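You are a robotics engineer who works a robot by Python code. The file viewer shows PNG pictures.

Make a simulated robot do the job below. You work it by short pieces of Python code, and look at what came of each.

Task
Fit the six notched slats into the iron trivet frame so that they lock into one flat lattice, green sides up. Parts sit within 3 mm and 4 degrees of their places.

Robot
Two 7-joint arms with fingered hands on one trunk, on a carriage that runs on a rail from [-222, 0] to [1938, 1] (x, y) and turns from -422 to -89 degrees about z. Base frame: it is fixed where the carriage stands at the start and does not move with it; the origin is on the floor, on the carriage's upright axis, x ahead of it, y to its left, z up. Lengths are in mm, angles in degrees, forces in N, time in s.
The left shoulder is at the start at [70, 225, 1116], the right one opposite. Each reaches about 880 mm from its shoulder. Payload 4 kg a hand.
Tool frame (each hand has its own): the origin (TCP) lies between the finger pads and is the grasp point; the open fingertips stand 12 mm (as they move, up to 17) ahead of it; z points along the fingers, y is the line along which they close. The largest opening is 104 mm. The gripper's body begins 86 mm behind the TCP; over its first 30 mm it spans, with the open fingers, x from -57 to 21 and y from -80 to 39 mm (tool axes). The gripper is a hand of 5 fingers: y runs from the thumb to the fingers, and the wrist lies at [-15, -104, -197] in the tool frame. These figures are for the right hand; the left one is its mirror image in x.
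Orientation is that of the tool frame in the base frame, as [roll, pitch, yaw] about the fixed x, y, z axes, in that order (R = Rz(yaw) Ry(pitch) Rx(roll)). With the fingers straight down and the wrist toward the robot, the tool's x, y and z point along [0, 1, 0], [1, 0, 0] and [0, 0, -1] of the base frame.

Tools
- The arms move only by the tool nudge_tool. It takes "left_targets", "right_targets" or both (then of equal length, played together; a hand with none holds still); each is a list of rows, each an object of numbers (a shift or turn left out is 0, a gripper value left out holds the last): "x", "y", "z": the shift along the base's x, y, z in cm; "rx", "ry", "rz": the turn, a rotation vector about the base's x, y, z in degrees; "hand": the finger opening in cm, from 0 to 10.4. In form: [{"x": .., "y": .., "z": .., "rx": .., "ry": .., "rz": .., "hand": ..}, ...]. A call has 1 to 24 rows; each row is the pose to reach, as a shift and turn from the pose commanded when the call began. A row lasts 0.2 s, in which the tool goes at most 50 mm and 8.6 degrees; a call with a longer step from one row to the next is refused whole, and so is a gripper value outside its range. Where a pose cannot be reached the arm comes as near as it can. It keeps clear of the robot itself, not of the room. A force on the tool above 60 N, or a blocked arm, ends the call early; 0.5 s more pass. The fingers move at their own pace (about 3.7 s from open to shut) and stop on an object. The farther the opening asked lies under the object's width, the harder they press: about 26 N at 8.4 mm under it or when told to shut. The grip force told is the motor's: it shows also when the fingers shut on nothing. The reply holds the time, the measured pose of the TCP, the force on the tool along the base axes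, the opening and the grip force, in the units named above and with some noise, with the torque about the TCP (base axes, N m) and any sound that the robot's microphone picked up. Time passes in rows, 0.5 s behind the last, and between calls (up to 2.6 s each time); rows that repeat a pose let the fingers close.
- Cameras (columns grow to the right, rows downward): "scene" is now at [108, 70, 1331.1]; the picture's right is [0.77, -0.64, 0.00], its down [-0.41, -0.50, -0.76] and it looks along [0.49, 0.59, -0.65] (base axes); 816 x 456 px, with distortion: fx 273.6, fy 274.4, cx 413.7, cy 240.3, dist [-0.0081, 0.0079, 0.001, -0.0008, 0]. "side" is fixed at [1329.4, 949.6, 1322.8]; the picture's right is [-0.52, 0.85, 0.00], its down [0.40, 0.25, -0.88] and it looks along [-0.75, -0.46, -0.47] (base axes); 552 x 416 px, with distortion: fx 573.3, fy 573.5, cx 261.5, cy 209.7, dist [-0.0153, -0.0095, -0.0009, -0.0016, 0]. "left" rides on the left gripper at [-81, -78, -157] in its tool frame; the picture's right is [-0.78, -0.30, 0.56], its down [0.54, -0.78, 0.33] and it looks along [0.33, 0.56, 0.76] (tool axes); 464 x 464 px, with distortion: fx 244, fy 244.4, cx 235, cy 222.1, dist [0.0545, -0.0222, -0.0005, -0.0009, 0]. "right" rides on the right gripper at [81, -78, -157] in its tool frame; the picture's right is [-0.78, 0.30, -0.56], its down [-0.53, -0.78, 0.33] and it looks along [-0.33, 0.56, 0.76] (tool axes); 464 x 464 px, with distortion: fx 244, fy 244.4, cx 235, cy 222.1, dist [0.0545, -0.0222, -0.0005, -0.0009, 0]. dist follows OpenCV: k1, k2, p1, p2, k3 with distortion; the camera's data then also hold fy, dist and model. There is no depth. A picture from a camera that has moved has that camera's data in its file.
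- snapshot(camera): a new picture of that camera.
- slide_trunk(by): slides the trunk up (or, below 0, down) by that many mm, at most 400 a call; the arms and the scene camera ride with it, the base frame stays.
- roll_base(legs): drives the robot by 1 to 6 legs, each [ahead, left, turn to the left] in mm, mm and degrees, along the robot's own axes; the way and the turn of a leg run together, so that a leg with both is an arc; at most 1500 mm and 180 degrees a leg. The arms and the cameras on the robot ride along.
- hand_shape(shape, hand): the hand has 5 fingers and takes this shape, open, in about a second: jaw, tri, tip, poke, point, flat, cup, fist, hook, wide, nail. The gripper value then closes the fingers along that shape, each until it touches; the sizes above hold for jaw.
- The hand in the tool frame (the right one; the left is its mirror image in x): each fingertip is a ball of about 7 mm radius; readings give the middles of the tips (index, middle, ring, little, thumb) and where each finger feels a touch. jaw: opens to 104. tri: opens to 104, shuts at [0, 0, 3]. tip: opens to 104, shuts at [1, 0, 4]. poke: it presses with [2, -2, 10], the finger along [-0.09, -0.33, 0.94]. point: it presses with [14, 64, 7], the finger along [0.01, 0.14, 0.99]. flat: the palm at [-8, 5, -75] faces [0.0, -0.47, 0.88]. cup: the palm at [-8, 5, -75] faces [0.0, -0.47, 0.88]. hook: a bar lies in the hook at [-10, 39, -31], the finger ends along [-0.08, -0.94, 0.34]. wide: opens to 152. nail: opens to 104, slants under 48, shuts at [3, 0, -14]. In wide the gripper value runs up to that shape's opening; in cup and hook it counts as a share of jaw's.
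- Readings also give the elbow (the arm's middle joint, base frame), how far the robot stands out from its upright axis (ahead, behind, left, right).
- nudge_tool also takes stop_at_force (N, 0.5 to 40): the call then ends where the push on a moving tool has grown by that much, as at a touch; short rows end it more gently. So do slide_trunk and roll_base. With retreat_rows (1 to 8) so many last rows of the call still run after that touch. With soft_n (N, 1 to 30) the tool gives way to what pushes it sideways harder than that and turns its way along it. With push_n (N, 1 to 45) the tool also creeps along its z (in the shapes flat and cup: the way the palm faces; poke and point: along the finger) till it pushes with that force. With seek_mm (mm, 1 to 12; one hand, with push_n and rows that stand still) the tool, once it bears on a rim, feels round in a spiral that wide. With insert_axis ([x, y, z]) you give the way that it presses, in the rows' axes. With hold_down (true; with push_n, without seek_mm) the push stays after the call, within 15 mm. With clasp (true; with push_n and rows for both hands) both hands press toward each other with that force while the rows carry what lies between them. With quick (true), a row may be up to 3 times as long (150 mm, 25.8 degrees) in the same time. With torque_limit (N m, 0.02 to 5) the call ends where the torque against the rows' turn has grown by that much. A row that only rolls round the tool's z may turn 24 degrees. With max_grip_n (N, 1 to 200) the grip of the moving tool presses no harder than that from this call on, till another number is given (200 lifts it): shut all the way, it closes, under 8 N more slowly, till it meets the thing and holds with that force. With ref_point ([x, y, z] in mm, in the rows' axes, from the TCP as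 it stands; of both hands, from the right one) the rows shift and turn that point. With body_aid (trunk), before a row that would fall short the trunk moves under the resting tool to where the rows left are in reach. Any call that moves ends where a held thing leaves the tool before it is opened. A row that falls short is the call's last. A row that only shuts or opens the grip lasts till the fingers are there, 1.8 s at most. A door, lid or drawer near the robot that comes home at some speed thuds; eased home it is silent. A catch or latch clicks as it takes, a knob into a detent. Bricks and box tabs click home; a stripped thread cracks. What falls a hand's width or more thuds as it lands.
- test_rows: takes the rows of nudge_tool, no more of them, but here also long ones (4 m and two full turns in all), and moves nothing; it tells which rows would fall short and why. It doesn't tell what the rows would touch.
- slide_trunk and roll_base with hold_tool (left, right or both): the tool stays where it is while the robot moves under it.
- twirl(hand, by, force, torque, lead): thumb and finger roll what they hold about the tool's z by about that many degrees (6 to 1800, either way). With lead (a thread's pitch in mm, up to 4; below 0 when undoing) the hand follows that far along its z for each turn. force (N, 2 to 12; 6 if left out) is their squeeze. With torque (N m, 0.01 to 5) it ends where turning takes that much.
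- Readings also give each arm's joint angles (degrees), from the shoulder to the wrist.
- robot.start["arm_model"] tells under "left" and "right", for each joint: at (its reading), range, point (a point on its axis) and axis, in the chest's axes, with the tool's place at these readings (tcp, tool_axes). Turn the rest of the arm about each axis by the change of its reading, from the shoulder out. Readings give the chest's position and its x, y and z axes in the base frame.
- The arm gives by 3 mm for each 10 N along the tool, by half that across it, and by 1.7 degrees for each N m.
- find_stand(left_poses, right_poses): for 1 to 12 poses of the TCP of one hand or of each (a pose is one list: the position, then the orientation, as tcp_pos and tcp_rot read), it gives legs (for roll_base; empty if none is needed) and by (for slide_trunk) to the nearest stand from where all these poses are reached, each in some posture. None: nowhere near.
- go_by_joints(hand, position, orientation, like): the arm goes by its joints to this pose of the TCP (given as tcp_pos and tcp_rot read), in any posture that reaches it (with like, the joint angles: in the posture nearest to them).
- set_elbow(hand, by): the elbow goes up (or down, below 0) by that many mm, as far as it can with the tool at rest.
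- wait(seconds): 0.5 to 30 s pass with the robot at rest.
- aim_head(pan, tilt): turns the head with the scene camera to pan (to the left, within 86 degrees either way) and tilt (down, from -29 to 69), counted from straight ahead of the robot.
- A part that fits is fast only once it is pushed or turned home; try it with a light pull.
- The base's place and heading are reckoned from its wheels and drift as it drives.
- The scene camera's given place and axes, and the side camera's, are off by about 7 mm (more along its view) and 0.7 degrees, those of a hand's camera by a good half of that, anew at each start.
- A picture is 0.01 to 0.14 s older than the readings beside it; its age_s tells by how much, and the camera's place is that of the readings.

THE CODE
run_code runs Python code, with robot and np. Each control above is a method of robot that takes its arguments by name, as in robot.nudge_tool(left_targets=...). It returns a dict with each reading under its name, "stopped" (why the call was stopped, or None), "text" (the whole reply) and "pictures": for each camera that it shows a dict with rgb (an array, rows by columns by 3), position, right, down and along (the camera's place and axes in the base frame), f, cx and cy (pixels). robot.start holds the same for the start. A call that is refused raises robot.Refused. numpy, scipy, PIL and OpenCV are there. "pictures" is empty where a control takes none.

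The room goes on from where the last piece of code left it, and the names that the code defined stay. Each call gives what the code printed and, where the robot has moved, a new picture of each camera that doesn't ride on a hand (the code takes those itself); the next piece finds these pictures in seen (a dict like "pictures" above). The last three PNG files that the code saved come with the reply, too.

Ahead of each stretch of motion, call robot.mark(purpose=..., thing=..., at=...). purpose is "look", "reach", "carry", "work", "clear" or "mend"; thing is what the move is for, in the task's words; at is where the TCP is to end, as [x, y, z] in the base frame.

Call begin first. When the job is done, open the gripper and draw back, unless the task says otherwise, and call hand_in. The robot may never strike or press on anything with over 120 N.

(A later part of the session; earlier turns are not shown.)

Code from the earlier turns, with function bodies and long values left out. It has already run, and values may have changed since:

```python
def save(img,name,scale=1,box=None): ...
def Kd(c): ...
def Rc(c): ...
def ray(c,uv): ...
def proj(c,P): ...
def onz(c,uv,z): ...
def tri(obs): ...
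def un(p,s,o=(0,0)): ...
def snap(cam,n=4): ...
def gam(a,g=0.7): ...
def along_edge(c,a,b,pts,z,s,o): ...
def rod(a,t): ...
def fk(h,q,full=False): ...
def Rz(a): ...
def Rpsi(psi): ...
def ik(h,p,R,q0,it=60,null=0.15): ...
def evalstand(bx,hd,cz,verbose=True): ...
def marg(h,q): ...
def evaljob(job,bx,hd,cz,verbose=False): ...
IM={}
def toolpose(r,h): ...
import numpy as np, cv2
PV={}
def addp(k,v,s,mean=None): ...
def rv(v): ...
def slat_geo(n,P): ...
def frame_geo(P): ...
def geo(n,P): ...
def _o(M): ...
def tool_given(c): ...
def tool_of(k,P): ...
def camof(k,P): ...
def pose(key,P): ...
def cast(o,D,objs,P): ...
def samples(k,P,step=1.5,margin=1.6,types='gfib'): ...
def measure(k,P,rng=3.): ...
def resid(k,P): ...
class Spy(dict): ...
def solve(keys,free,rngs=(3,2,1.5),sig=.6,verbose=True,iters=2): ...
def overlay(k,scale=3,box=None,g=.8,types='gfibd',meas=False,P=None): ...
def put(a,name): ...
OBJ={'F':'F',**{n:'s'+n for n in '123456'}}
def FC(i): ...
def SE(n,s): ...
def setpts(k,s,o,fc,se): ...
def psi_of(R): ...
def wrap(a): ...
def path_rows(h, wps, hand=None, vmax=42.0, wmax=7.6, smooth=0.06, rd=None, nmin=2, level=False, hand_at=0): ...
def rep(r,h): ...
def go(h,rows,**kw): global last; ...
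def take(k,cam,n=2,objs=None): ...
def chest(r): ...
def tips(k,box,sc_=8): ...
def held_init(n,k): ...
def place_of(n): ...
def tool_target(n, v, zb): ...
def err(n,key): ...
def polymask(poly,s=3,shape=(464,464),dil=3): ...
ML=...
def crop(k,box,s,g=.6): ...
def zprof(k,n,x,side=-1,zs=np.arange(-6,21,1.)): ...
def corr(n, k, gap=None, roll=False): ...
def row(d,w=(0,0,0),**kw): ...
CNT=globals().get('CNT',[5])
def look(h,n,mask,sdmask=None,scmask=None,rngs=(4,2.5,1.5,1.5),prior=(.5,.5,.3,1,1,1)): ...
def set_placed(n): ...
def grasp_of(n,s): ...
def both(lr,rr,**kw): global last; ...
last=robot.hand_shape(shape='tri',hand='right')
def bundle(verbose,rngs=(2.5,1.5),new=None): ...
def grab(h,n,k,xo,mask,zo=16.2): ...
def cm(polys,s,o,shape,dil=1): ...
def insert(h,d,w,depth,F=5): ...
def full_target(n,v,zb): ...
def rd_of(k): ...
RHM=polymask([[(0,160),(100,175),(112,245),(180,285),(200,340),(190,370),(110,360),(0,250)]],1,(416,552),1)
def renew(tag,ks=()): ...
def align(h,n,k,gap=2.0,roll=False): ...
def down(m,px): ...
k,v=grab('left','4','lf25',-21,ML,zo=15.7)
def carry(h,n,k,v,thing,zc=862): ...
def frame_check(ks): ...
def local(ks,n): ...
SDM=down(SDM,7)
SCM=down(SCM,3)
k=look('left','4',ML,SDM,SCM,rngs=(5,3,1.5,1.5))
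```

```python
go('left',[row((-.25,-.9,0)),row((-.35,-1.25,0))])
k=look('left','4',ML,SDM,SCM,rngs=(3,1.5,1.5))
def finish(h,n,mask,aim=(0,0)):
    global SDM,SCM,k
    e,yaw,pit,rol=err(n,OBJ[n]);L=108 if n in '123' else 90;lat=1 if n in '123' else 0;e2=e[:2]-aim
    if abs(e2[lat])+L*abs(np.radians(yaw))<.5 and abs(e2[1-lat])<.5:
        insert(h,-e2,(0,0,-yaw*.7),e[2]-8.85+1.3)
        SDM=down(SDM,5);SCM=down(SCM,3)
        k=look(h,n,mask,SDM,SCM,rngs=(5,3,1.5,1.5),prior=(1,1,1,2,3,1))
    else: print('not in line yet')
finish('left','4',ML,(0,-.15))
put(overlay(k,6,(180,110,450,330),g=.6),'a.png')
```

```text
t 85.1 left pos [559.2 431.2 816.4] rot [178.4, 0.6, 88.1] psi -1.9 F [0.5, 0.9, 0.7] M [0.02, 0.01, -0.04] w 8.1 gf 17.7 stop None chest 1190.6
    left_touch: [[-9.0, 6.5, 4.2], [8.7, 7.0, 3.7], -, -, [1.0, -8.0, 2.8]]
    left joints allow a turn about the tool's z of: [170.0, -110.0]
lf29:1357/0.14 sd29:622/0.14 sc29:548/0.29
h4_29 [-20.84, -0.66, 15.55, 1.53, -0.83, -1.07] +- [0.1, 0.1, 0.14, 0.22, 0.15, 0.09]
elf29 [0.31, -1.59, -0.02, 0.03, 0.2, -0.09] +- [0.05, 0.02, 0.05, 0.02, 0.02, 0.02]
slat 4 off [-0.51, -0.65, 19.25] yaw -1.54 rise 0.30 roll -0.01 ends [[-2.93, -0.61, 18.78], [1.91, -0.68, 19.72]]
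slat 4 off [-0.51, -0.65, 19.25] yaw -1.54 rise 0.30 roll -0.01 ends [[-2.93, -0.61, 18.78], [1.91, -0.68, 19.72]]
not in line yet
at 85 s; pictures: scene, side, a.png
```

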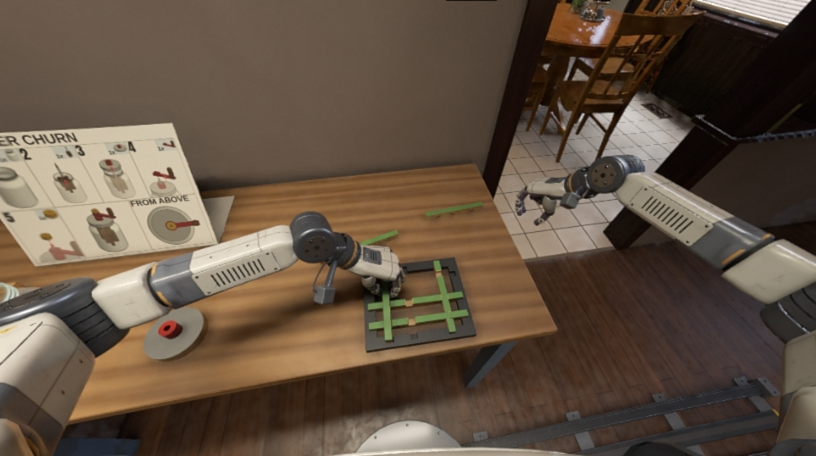

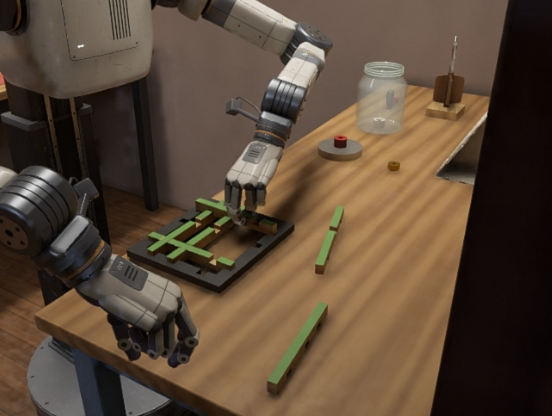

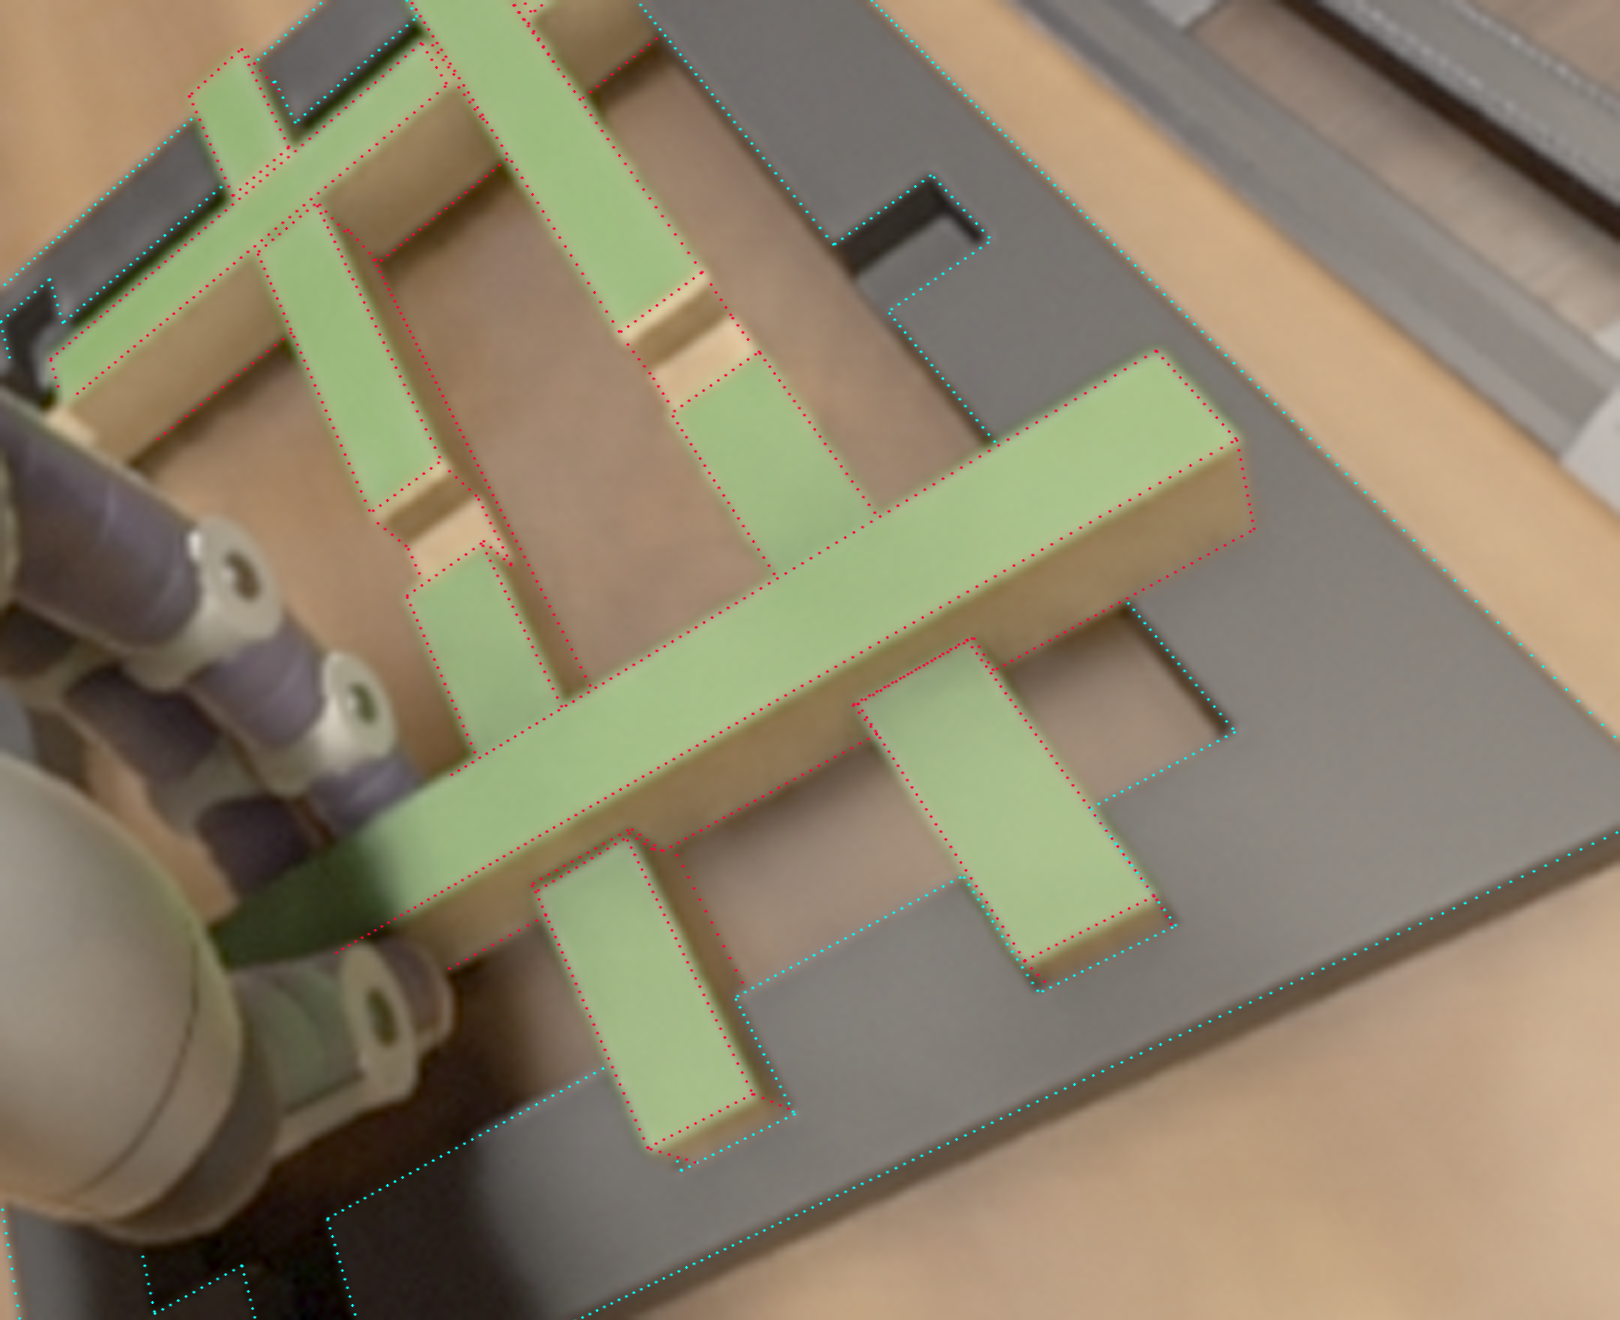

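```python
k=look('left','4',ML,SDM,SCM,rngs=(3,1.5,1.5))
d,w=corr('4',k,1.1);d[1]-=.1
go('left',[row((d[0]*.5,d[1]*.7,d[2]),w*[1,1,.5]),row(d,w)])
k=look('left','4',ML,SDM,SCM,rngs=(4,2,1.5))
finish('left','4',ML,(0,-.15))
put(overlay(k,6,(180,110,450,330),g=.6),'a.png')
```

```text
lf30:1357/0.14 sd30:622/0.14 sc30:548/0.29
h4_30 [-20.85, -0.68, 15.57, 1.59, -0.77, -1.1] +- [0.1, 0.1, 0.14, 0.22, 0.14, 0.09]
elf30 [0.31, -1.59, -0.02, 0.03, 0.2, -0.09] +- [0.05, 0.02, 0.05, 0.02, 0.02, 0.02]
slat 4 off [-0.52, -0.66, 19.22] yaw -1.56 rise 0.25 roll 0.04 ends [[-2.98, -0.62, 18.83], [1.93, -0.69, 19.61]]
corr [-0.03, 0.73, 0.48] [-0.25, 0.01, 1.56]
t 85.6 left pos [558.  431.8 816.5] rot [178.3, 0.6, 89.1] psi -0.9 F [0.0, 0.0, 0.3] M [0.02, -0.02, 0.01] w 8.0 gf 18.5 stop None chest 1190.6
    left_touch: [[-9.9, 6.5, 3.8], [8.8, 7.2, 3.2], -, -, [0.1, -7.7, 3.3]]
    left joints allow a turn about the tool's z of: [170.0, -110.0]
lf31:1370/0.15 sd31:623/0.14 sc31:547/0.29
h4_31 [-20.73, -0.79, 15.61, 1.53, -1.12, -1.36] +- [0.09, 0.1, 0.14, 0.22, 0.14, 0.08]
elf31 [0.21, -0.55, -0.22, 0.02, 0.12, -0.12] +- [0.05, 0.02, 0.05, 0.02, 0.02, 0.02]
slat 4 off [-1.14, -0.59, 20.2] yaw -0.91 rise 0.61 roll -0.03 ends [[-2.57, -0.58, 19.25], [0.28, -0.61, 21.15]]
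slat 4 off [-1.14, -0.59, 20.2] yaw -0.91 rise 0.61 roll -0.03 ends [[-2.57, -0.58, 19.25], [0.28, -0.61, 21.15]]
not in line yet
at 86 s; pictures: scene, side, a.png
```

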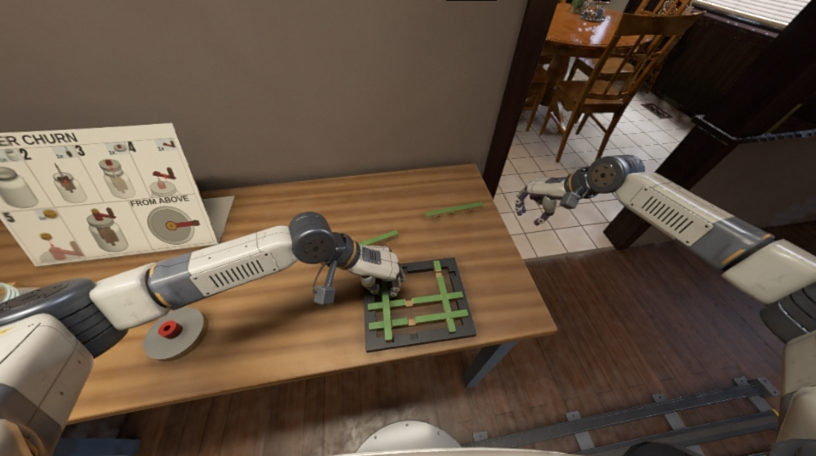

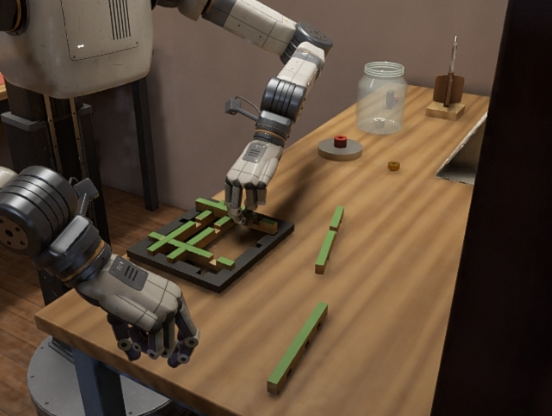

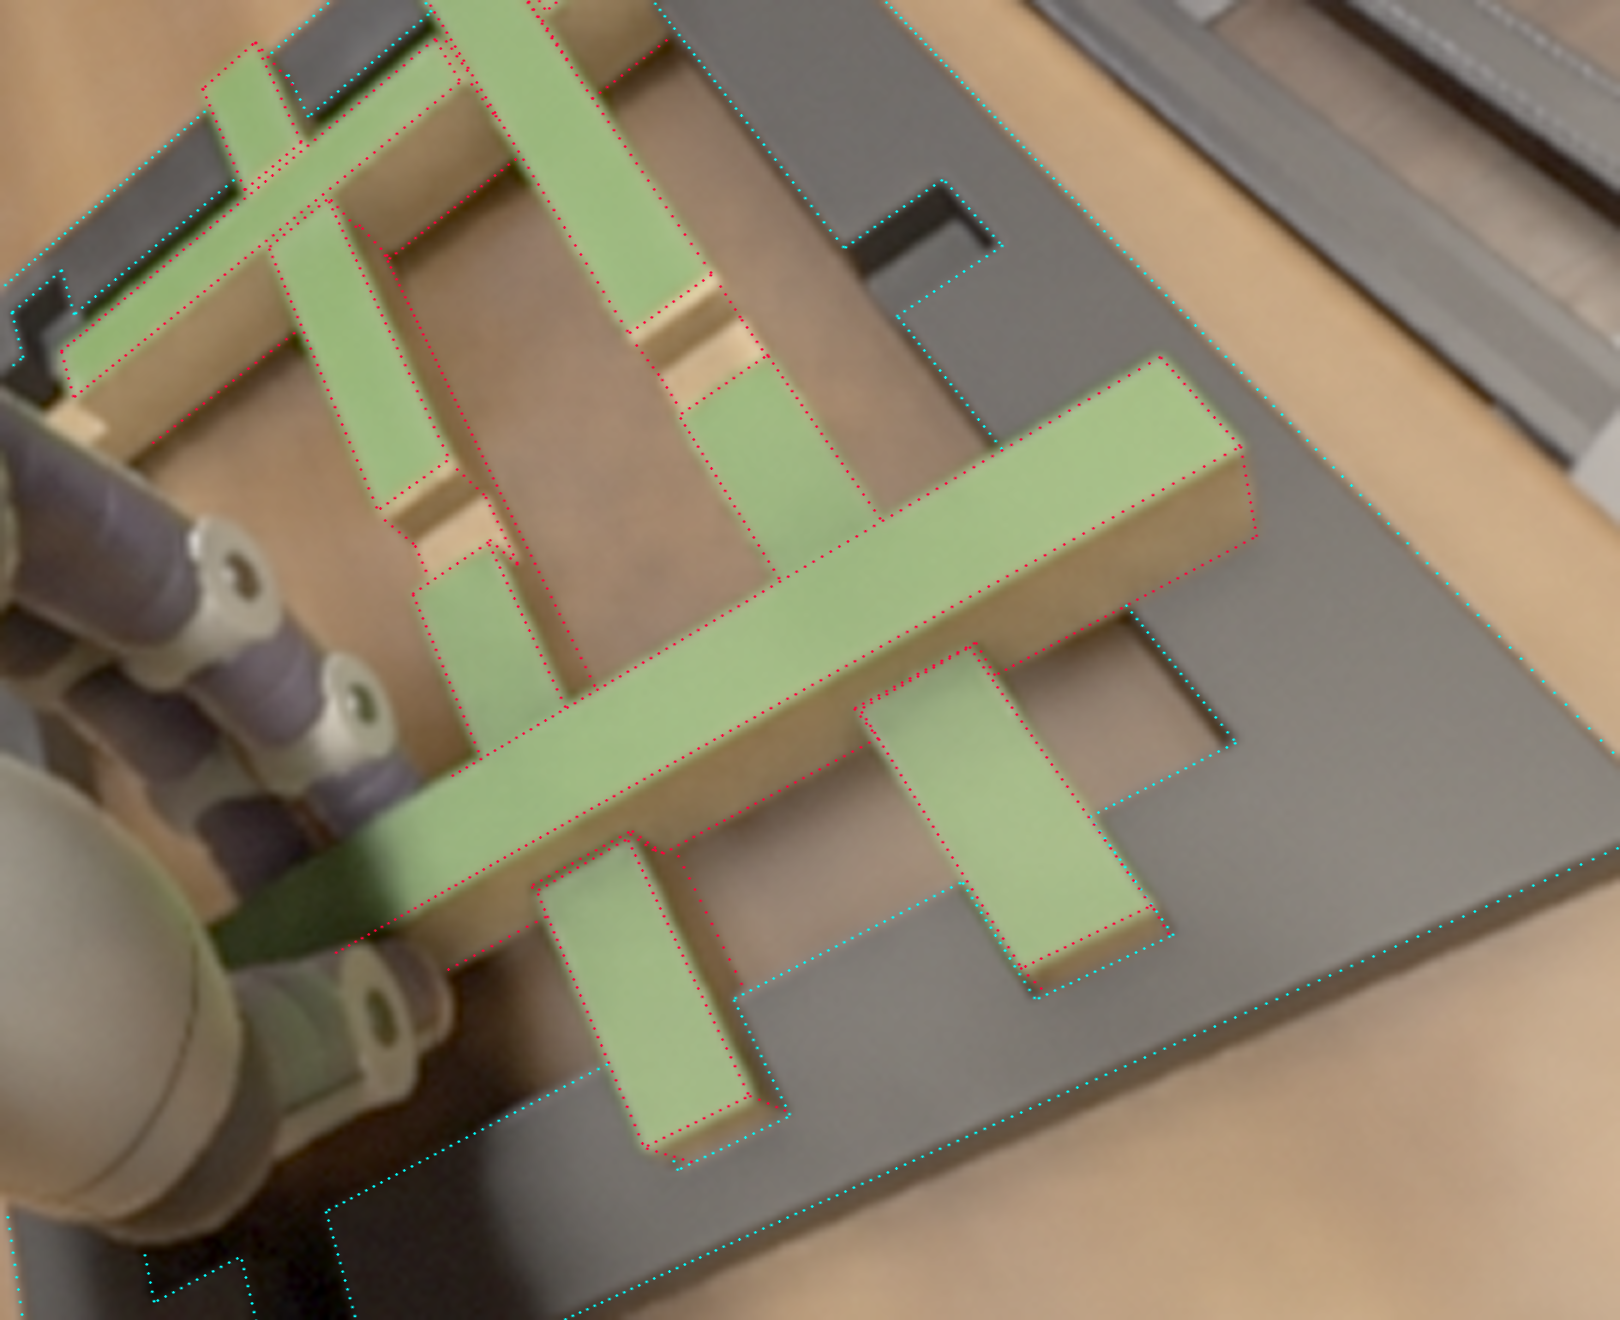

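```python
d,w=corr('4',k,1.3);d[1]-=.05
go('left',[row((d[0]*.4,d[1],0),w*[1,1,.4]),row(d,w*[1,1,.9])])
k=look('left','4',ML,SDM,SCM,rngs=(4,2,1.5))
finish('left','4',ML,(0,-.15))
put(overlay(k,6,(180,110,450,330),g=.6),'a.png')
```

```text
corr [0.83, 0.73, -0.43] [-0.61, 0.01, 0.91]
t 86.4 left pos [558.2 434.5 816.4] rot [178.5, 1.6, 90.2] psi 0.2 F [0.4, -0.2, -0.3] M [-0.05, 0.03, 0.01] w 8.0 gf 17.9 stop None chest 1190.6
    left_touch: [[-9.6, 6.3, 3.5], [8.5, 7.2, 3.9], -, -, [-0.3, -8.5, 2.9]]
    left joints allow a turn about the tool's z of: [170.0, -110.0]
lf32:1416/0.16 sd32:616/0.12 sc32:550/0.30
h4_32 [-20.78, -0.95, 15.41, 1.51, -0.78, -1.59] +- [0.1, 0.1, 0.15, 0.2, 0.16, 0.09]
elf32 [-0.41, -1.03, -0.53, 0.27, 0.11, -0.05] +- [0.05, 0.02, 0.05, 0.02, 0.02, 0.02]
slat 4 off [0.48, 0.78, 20.12] yaw -0.02 rise -0.56 roll 0.05 ends [[0.45, 0.79, 20.99], [0.51, 0.78, 19.25]]
slat 4 off [0.48, 0.78, 20.12] yaw -0.02 rise -0.56 roll 0.05 ends [[0.45, 0.79, 20.99], [0.51, 0.78, 19.25]]
not in line yet
at 86 s; pictures: scene, side, a.png
```

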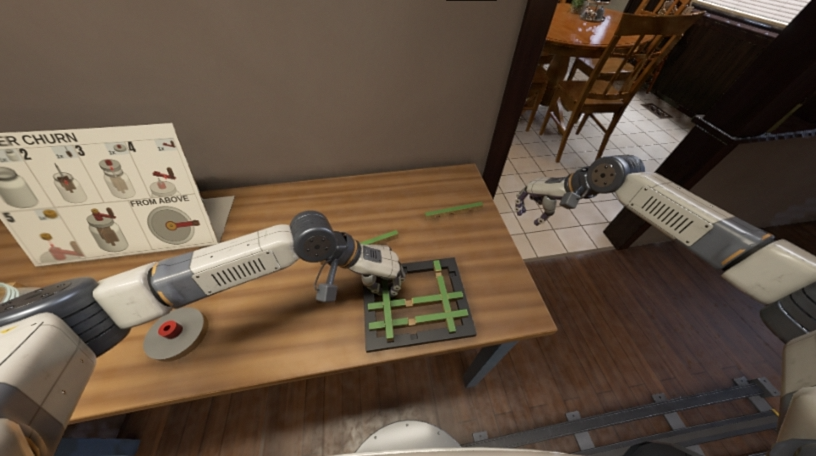

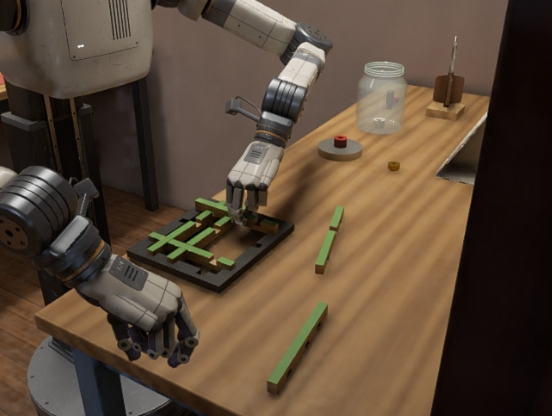

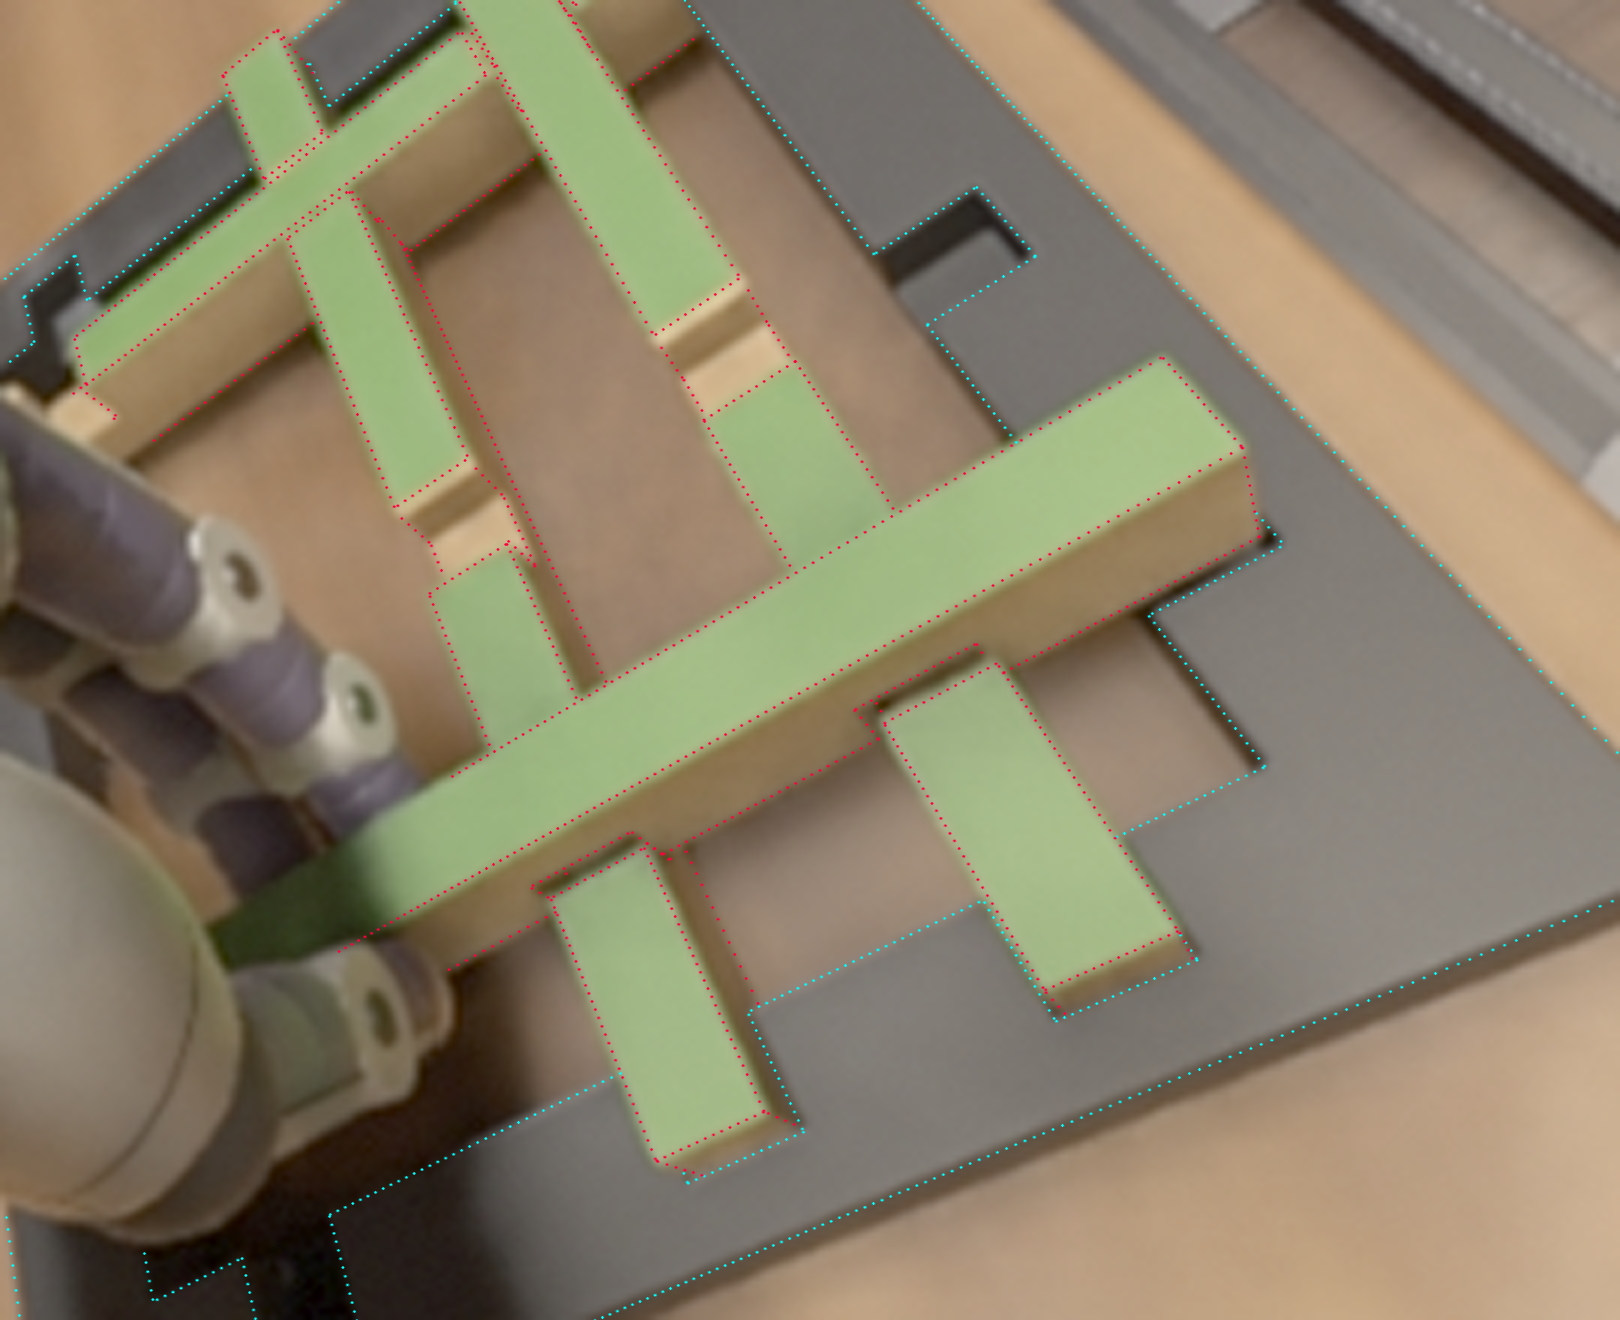

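```python
go('left',[row(d_) for d_ in ((-.3,-.55,-.2),(-.4,-.8,-.8),(-.5,-.95,-1.6),(-.5,-1,-2.6),(-.5,-1,-4))],stop_at_force=4)
k=look('left','4',ML,SDM,SCM,rngs=(4,2,1.5),prior=(1,1,1,2,3,1))
put(overlay(k,6,(180,110,450,330),g=.6),'a.png')
```

```text
t 88.3 left pos [558.5 432.7 810.8] rot [178.5, 1.4, 90.1] psi 0.1 F [1.8, 1.1, 0.5] M [-0.01, -0.05, -0.03] w 8.5 gf 17.5 stop None chest 1190.6
    left_touch: [[-9.4, 6.5, 4.5], [9.1, 7.2, 4.0], -, -, [-1.0, -7.4, 2.5]]
    left joints allow a turn about the tool's z of: [170.0, -110.0]
lf33:1399/0.18 sd33:621/0.13 sc33:547/0.31
h4_33 [-20.97, -0.65, 15.38, 0.86, -0.76, -1.5] +- [0.1, 0.12, 0.19, 0.23, 0.19, 0.1]
elf33 [-0.47, -0.03, 0.57, 0.19, 0.07, -0.04] +- [0.05, 0.02, 0.05, 0.02, 0.02, 0.02]
slat 4 off [0.11, -0.28, 15.96] yaw -0.00 rise -0.56 roll -0.69 ends [[0.1, -0.28, 16.83], [0.11, -0.28, 15.08]]
at 88 s; pictures: scene, side, a.png
```

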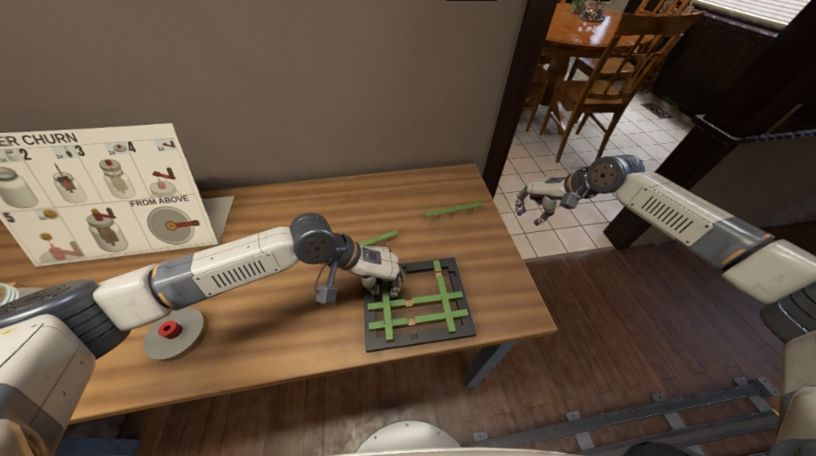

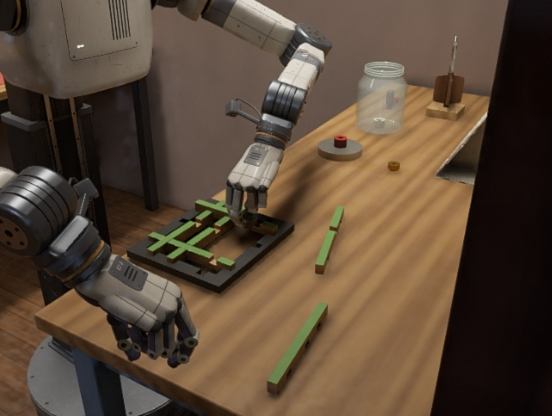

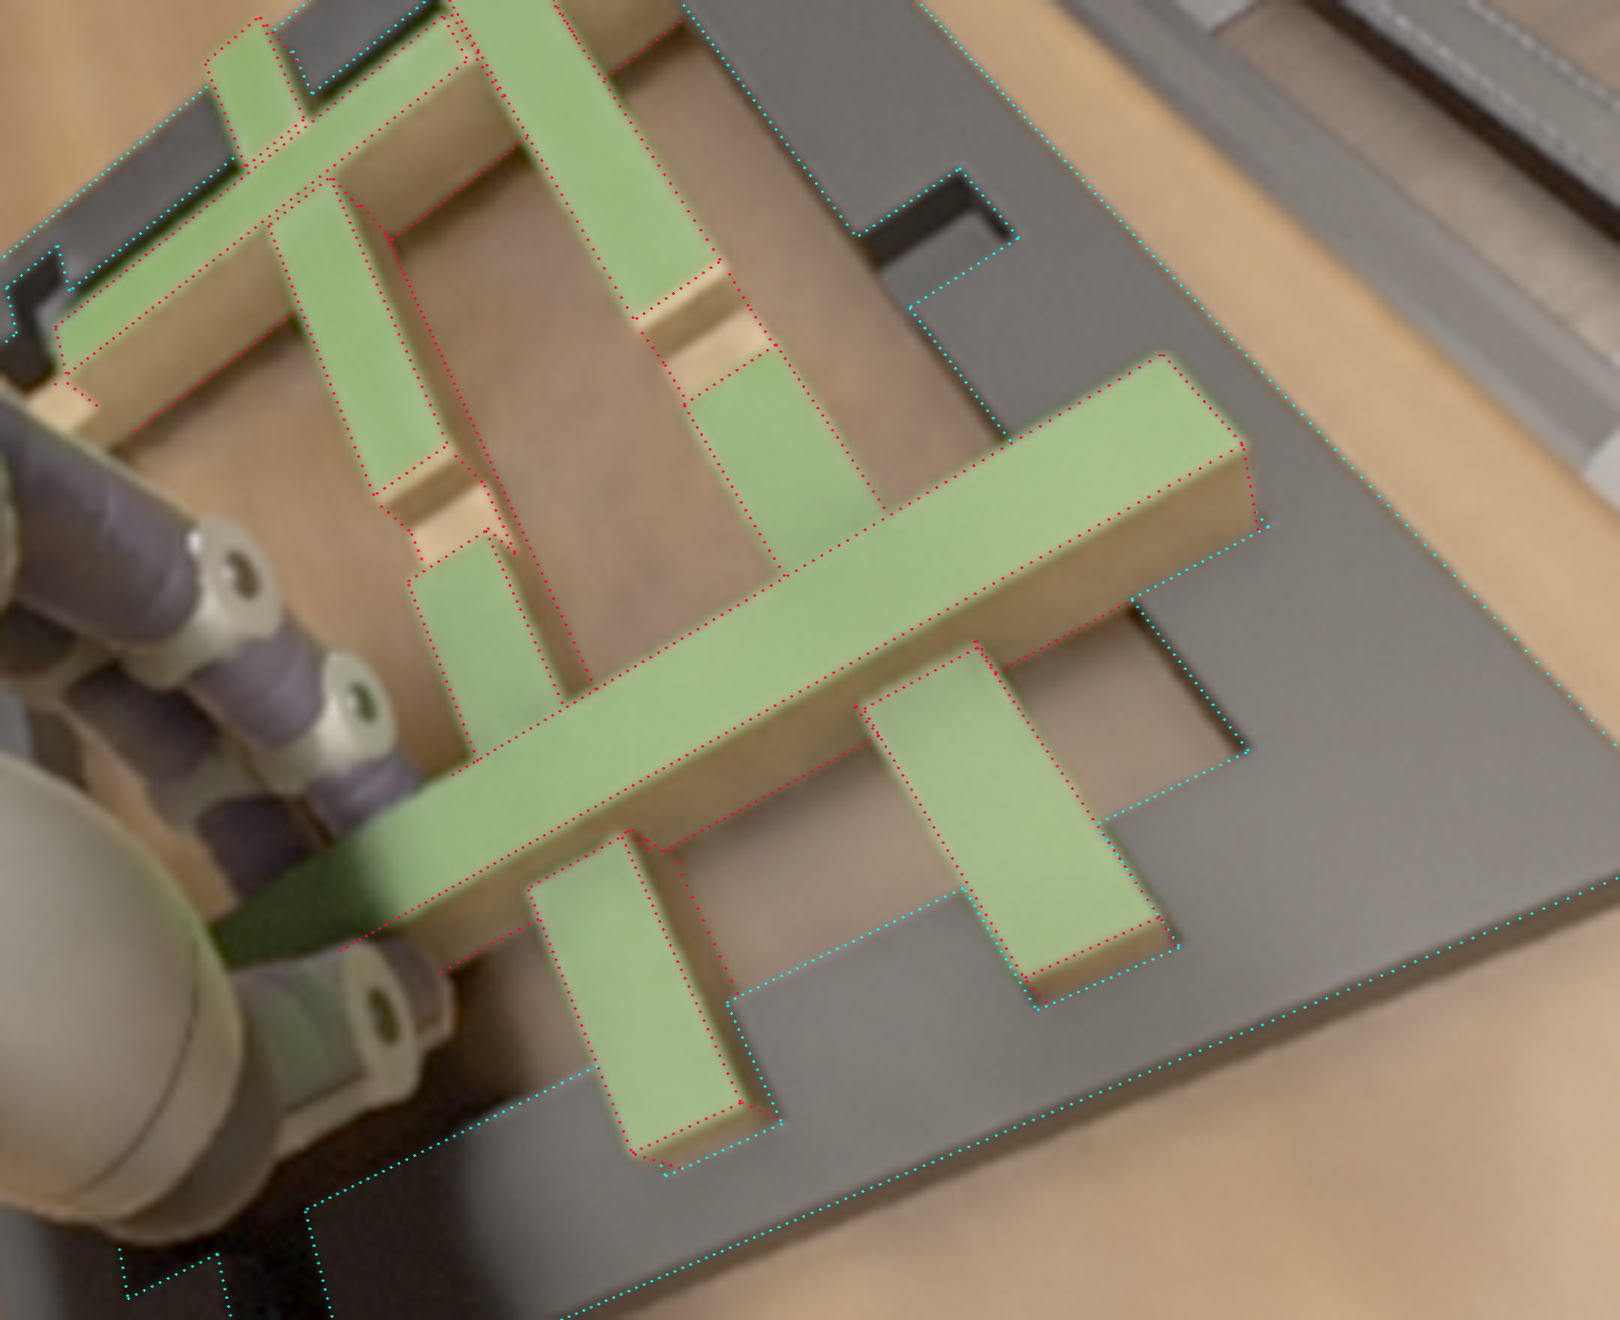

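```python
robot.mark(purpose="work",thing="short slat with one top notch",at=[558,433,804])
go('left',[row((0,0,-z),(.4*min(1,z/6),0,0)) for z in (1.8,4,6,7.4,8.4)],stop_at_force=6)
SDM=down(SDM,5);SCM=down(SCM,3)
k=look('left','4',ML,SDM,SCM,rngs=(4,2,1.5),prior=(1,1,1,2,3,1))
put(overlay(k,6,(180,110,450,330),g=.6),'a.png')
```

```text
t 89.5 left pos [558.8 433.1 806. ] rot [178.1, 1.0, 90.0] psi 0.0 F [3.4, -0.2, 3.0] M [0.04, -0.03, -0.02] w 8.5 gf 17.8 stop None chest 1190.6
    left_touch: [[-8.1, 6.1, 4.1], [8.7, 7.4, 3.7], -, -, [-1.5, -6.9, 2.9]]
    left joints allow a turn about the tool's z of: [170.0, -110.0]
lf34:1357/0.19 sd34:616/0.13 sc34:545/0.31
h4_34 [-20.97, -0.69, 15.6, 1.83, -0.78, -1.53] +- [0.1, 0.19, 0.17, 0.46, 0.14, 0.09]
elf34 [-0.59, -0.43, 0.1, 0.23, 0.13, -0.0] +- [0.05, 0.02, 0.04, 0.02, 0.02, 0.02]
slat 4 off [0.02, 0.01, 8.64] yaw -0.10 rise 0.01 roll 0.10 ends [[-0.14, 0.01, 8.62], [0.18, 0.01, 8.66]]
at 90 s; pictures: scene, side, a.png
```

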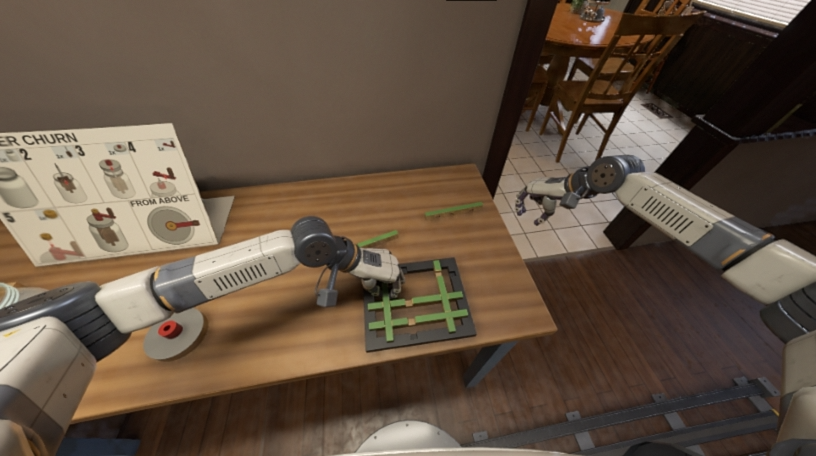

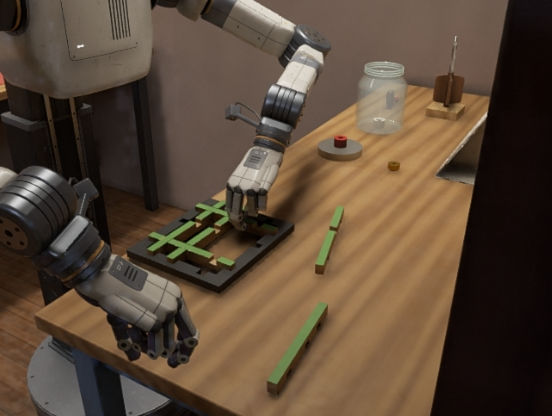

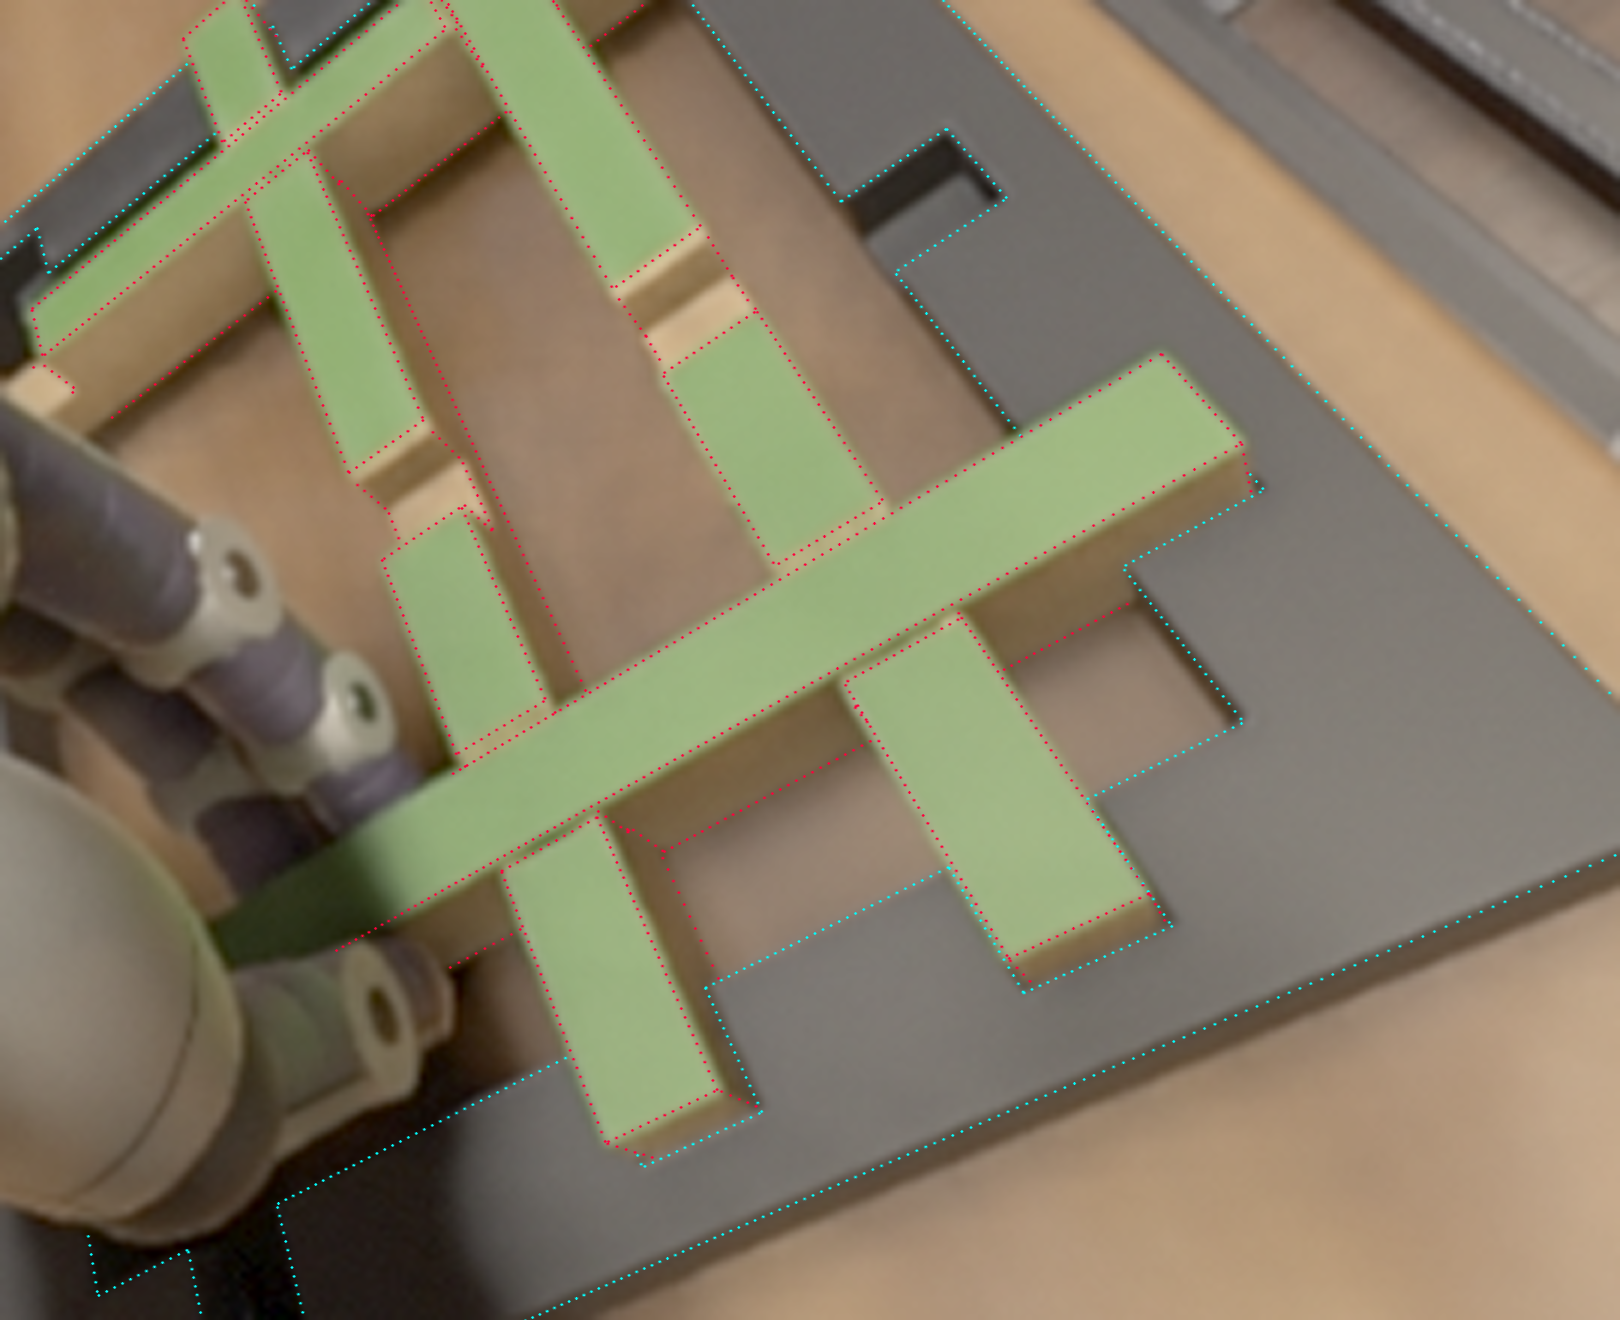

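```python
p,R=toolpose(last,'left')
robot.mark(purpose="clear",thing="short slat with one top notch",at=[p[0],p[1],843])
go('left',[dict(hand=2.2),row((0,0,6)),row((0,0,20)),row((0,0,38))])
set_placed('4');renew('d')
g1=grasp_of('1',15.5);ps=PV['s1'][2]+90
robot.mark(purpose="reach",thing="long slat with one top notch",at=[g1[0],g1[1],797])
rows=path_rows('left',[(p[0]-6,p[1]+18,854,10),(g1[0],g1[1]-2,846,ps-1.5),(g1[0],g1[1],808,ps)],hand=34,wmax=8,smooth=.03,level=True)
tx=robot.test_rows(left_targets=rows)['text'];print(len(rows),tx.splitlines()[0])
if tx.startswith('every row') and not last['stopped']:
    go('left',rows)
    CNT[0]=35;take('lf35','left');take('sc35','scene',3);take('sd35','side',3)
    solve(['lf35'],['elf35'],rngs=(5,3,1.5));v=held_init('1','lf35');print(v.round(2).tolist())
    if abs(v[1])<4 and not last['stopped']:
        k,v=grab('left','1','lf35',15.5,ML,zo=16.3)
        put(overlay(k,3),'a.png')
```

```text
t 92.0 left pos [557.8 431.6 841.1] rot [178.3, 1.2, 90.1] psi 0.1 F [0.2, -0.4, -0.3] M [0.03, -0.01, 0.02] w 22.5 gf 0.0 stop None chest 1190.6
    left joints allow a turn about the tool's z of: [170.0, -100.0]
16 every row is in reach
t 95.6 left pos [520.  590.4 807.3] rot [-179.5, -0.2, -164.8] psi 105.2 F [0.6, -0.4, 0.3] M [0.0, 0.01, 0.03] w 33.4 gf 0.0 stop None chest 1190.9
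    left joints allow a turn about the tool's z of: [200.0, -110.0]
lf35:462/0.16
elf35 [1.0, 0.34, 0.5, -0.08, -0.01, 0.03] +- [0.07, 0.05, 0.09, 0.09, 0.05, 0.03]
[15.33, -0.95, 27.03, 0.0, 0.0, -179.91]
t 98.1 left pos [520.1 589.8 797.3] rot [179.9, 0.0, -164.3] psi 105.7 F [-0.2, -0.5, 0.1] M [-0.03, 0.01, 0.02] w 8.7 gf 18.6 stop None chest 1190.9
    left_touch: [[-9.5, 5.7, 2.7], [8.1, 2.9, 4.0], -, -, [-0.6, -10.1, 3.0]]
    left joints allow a turn about the tool's z of: [190.0, -110.0]
lf36:428/0.23
s1g [505.18, 582.6, 24.43] +- [0.19, 0.23, 0.12]
elf36 [2.08, -0.39, 0.1, 0.16, 0.03, 0.08] +- [0.17, 0.11, 0.25, 0.1, 0.1, 0.09]
in hand [14.93, -3.94, 17.12, 0.0, 0.0, -171.41]
at 98 s; pictures: scene, side, a.png
```

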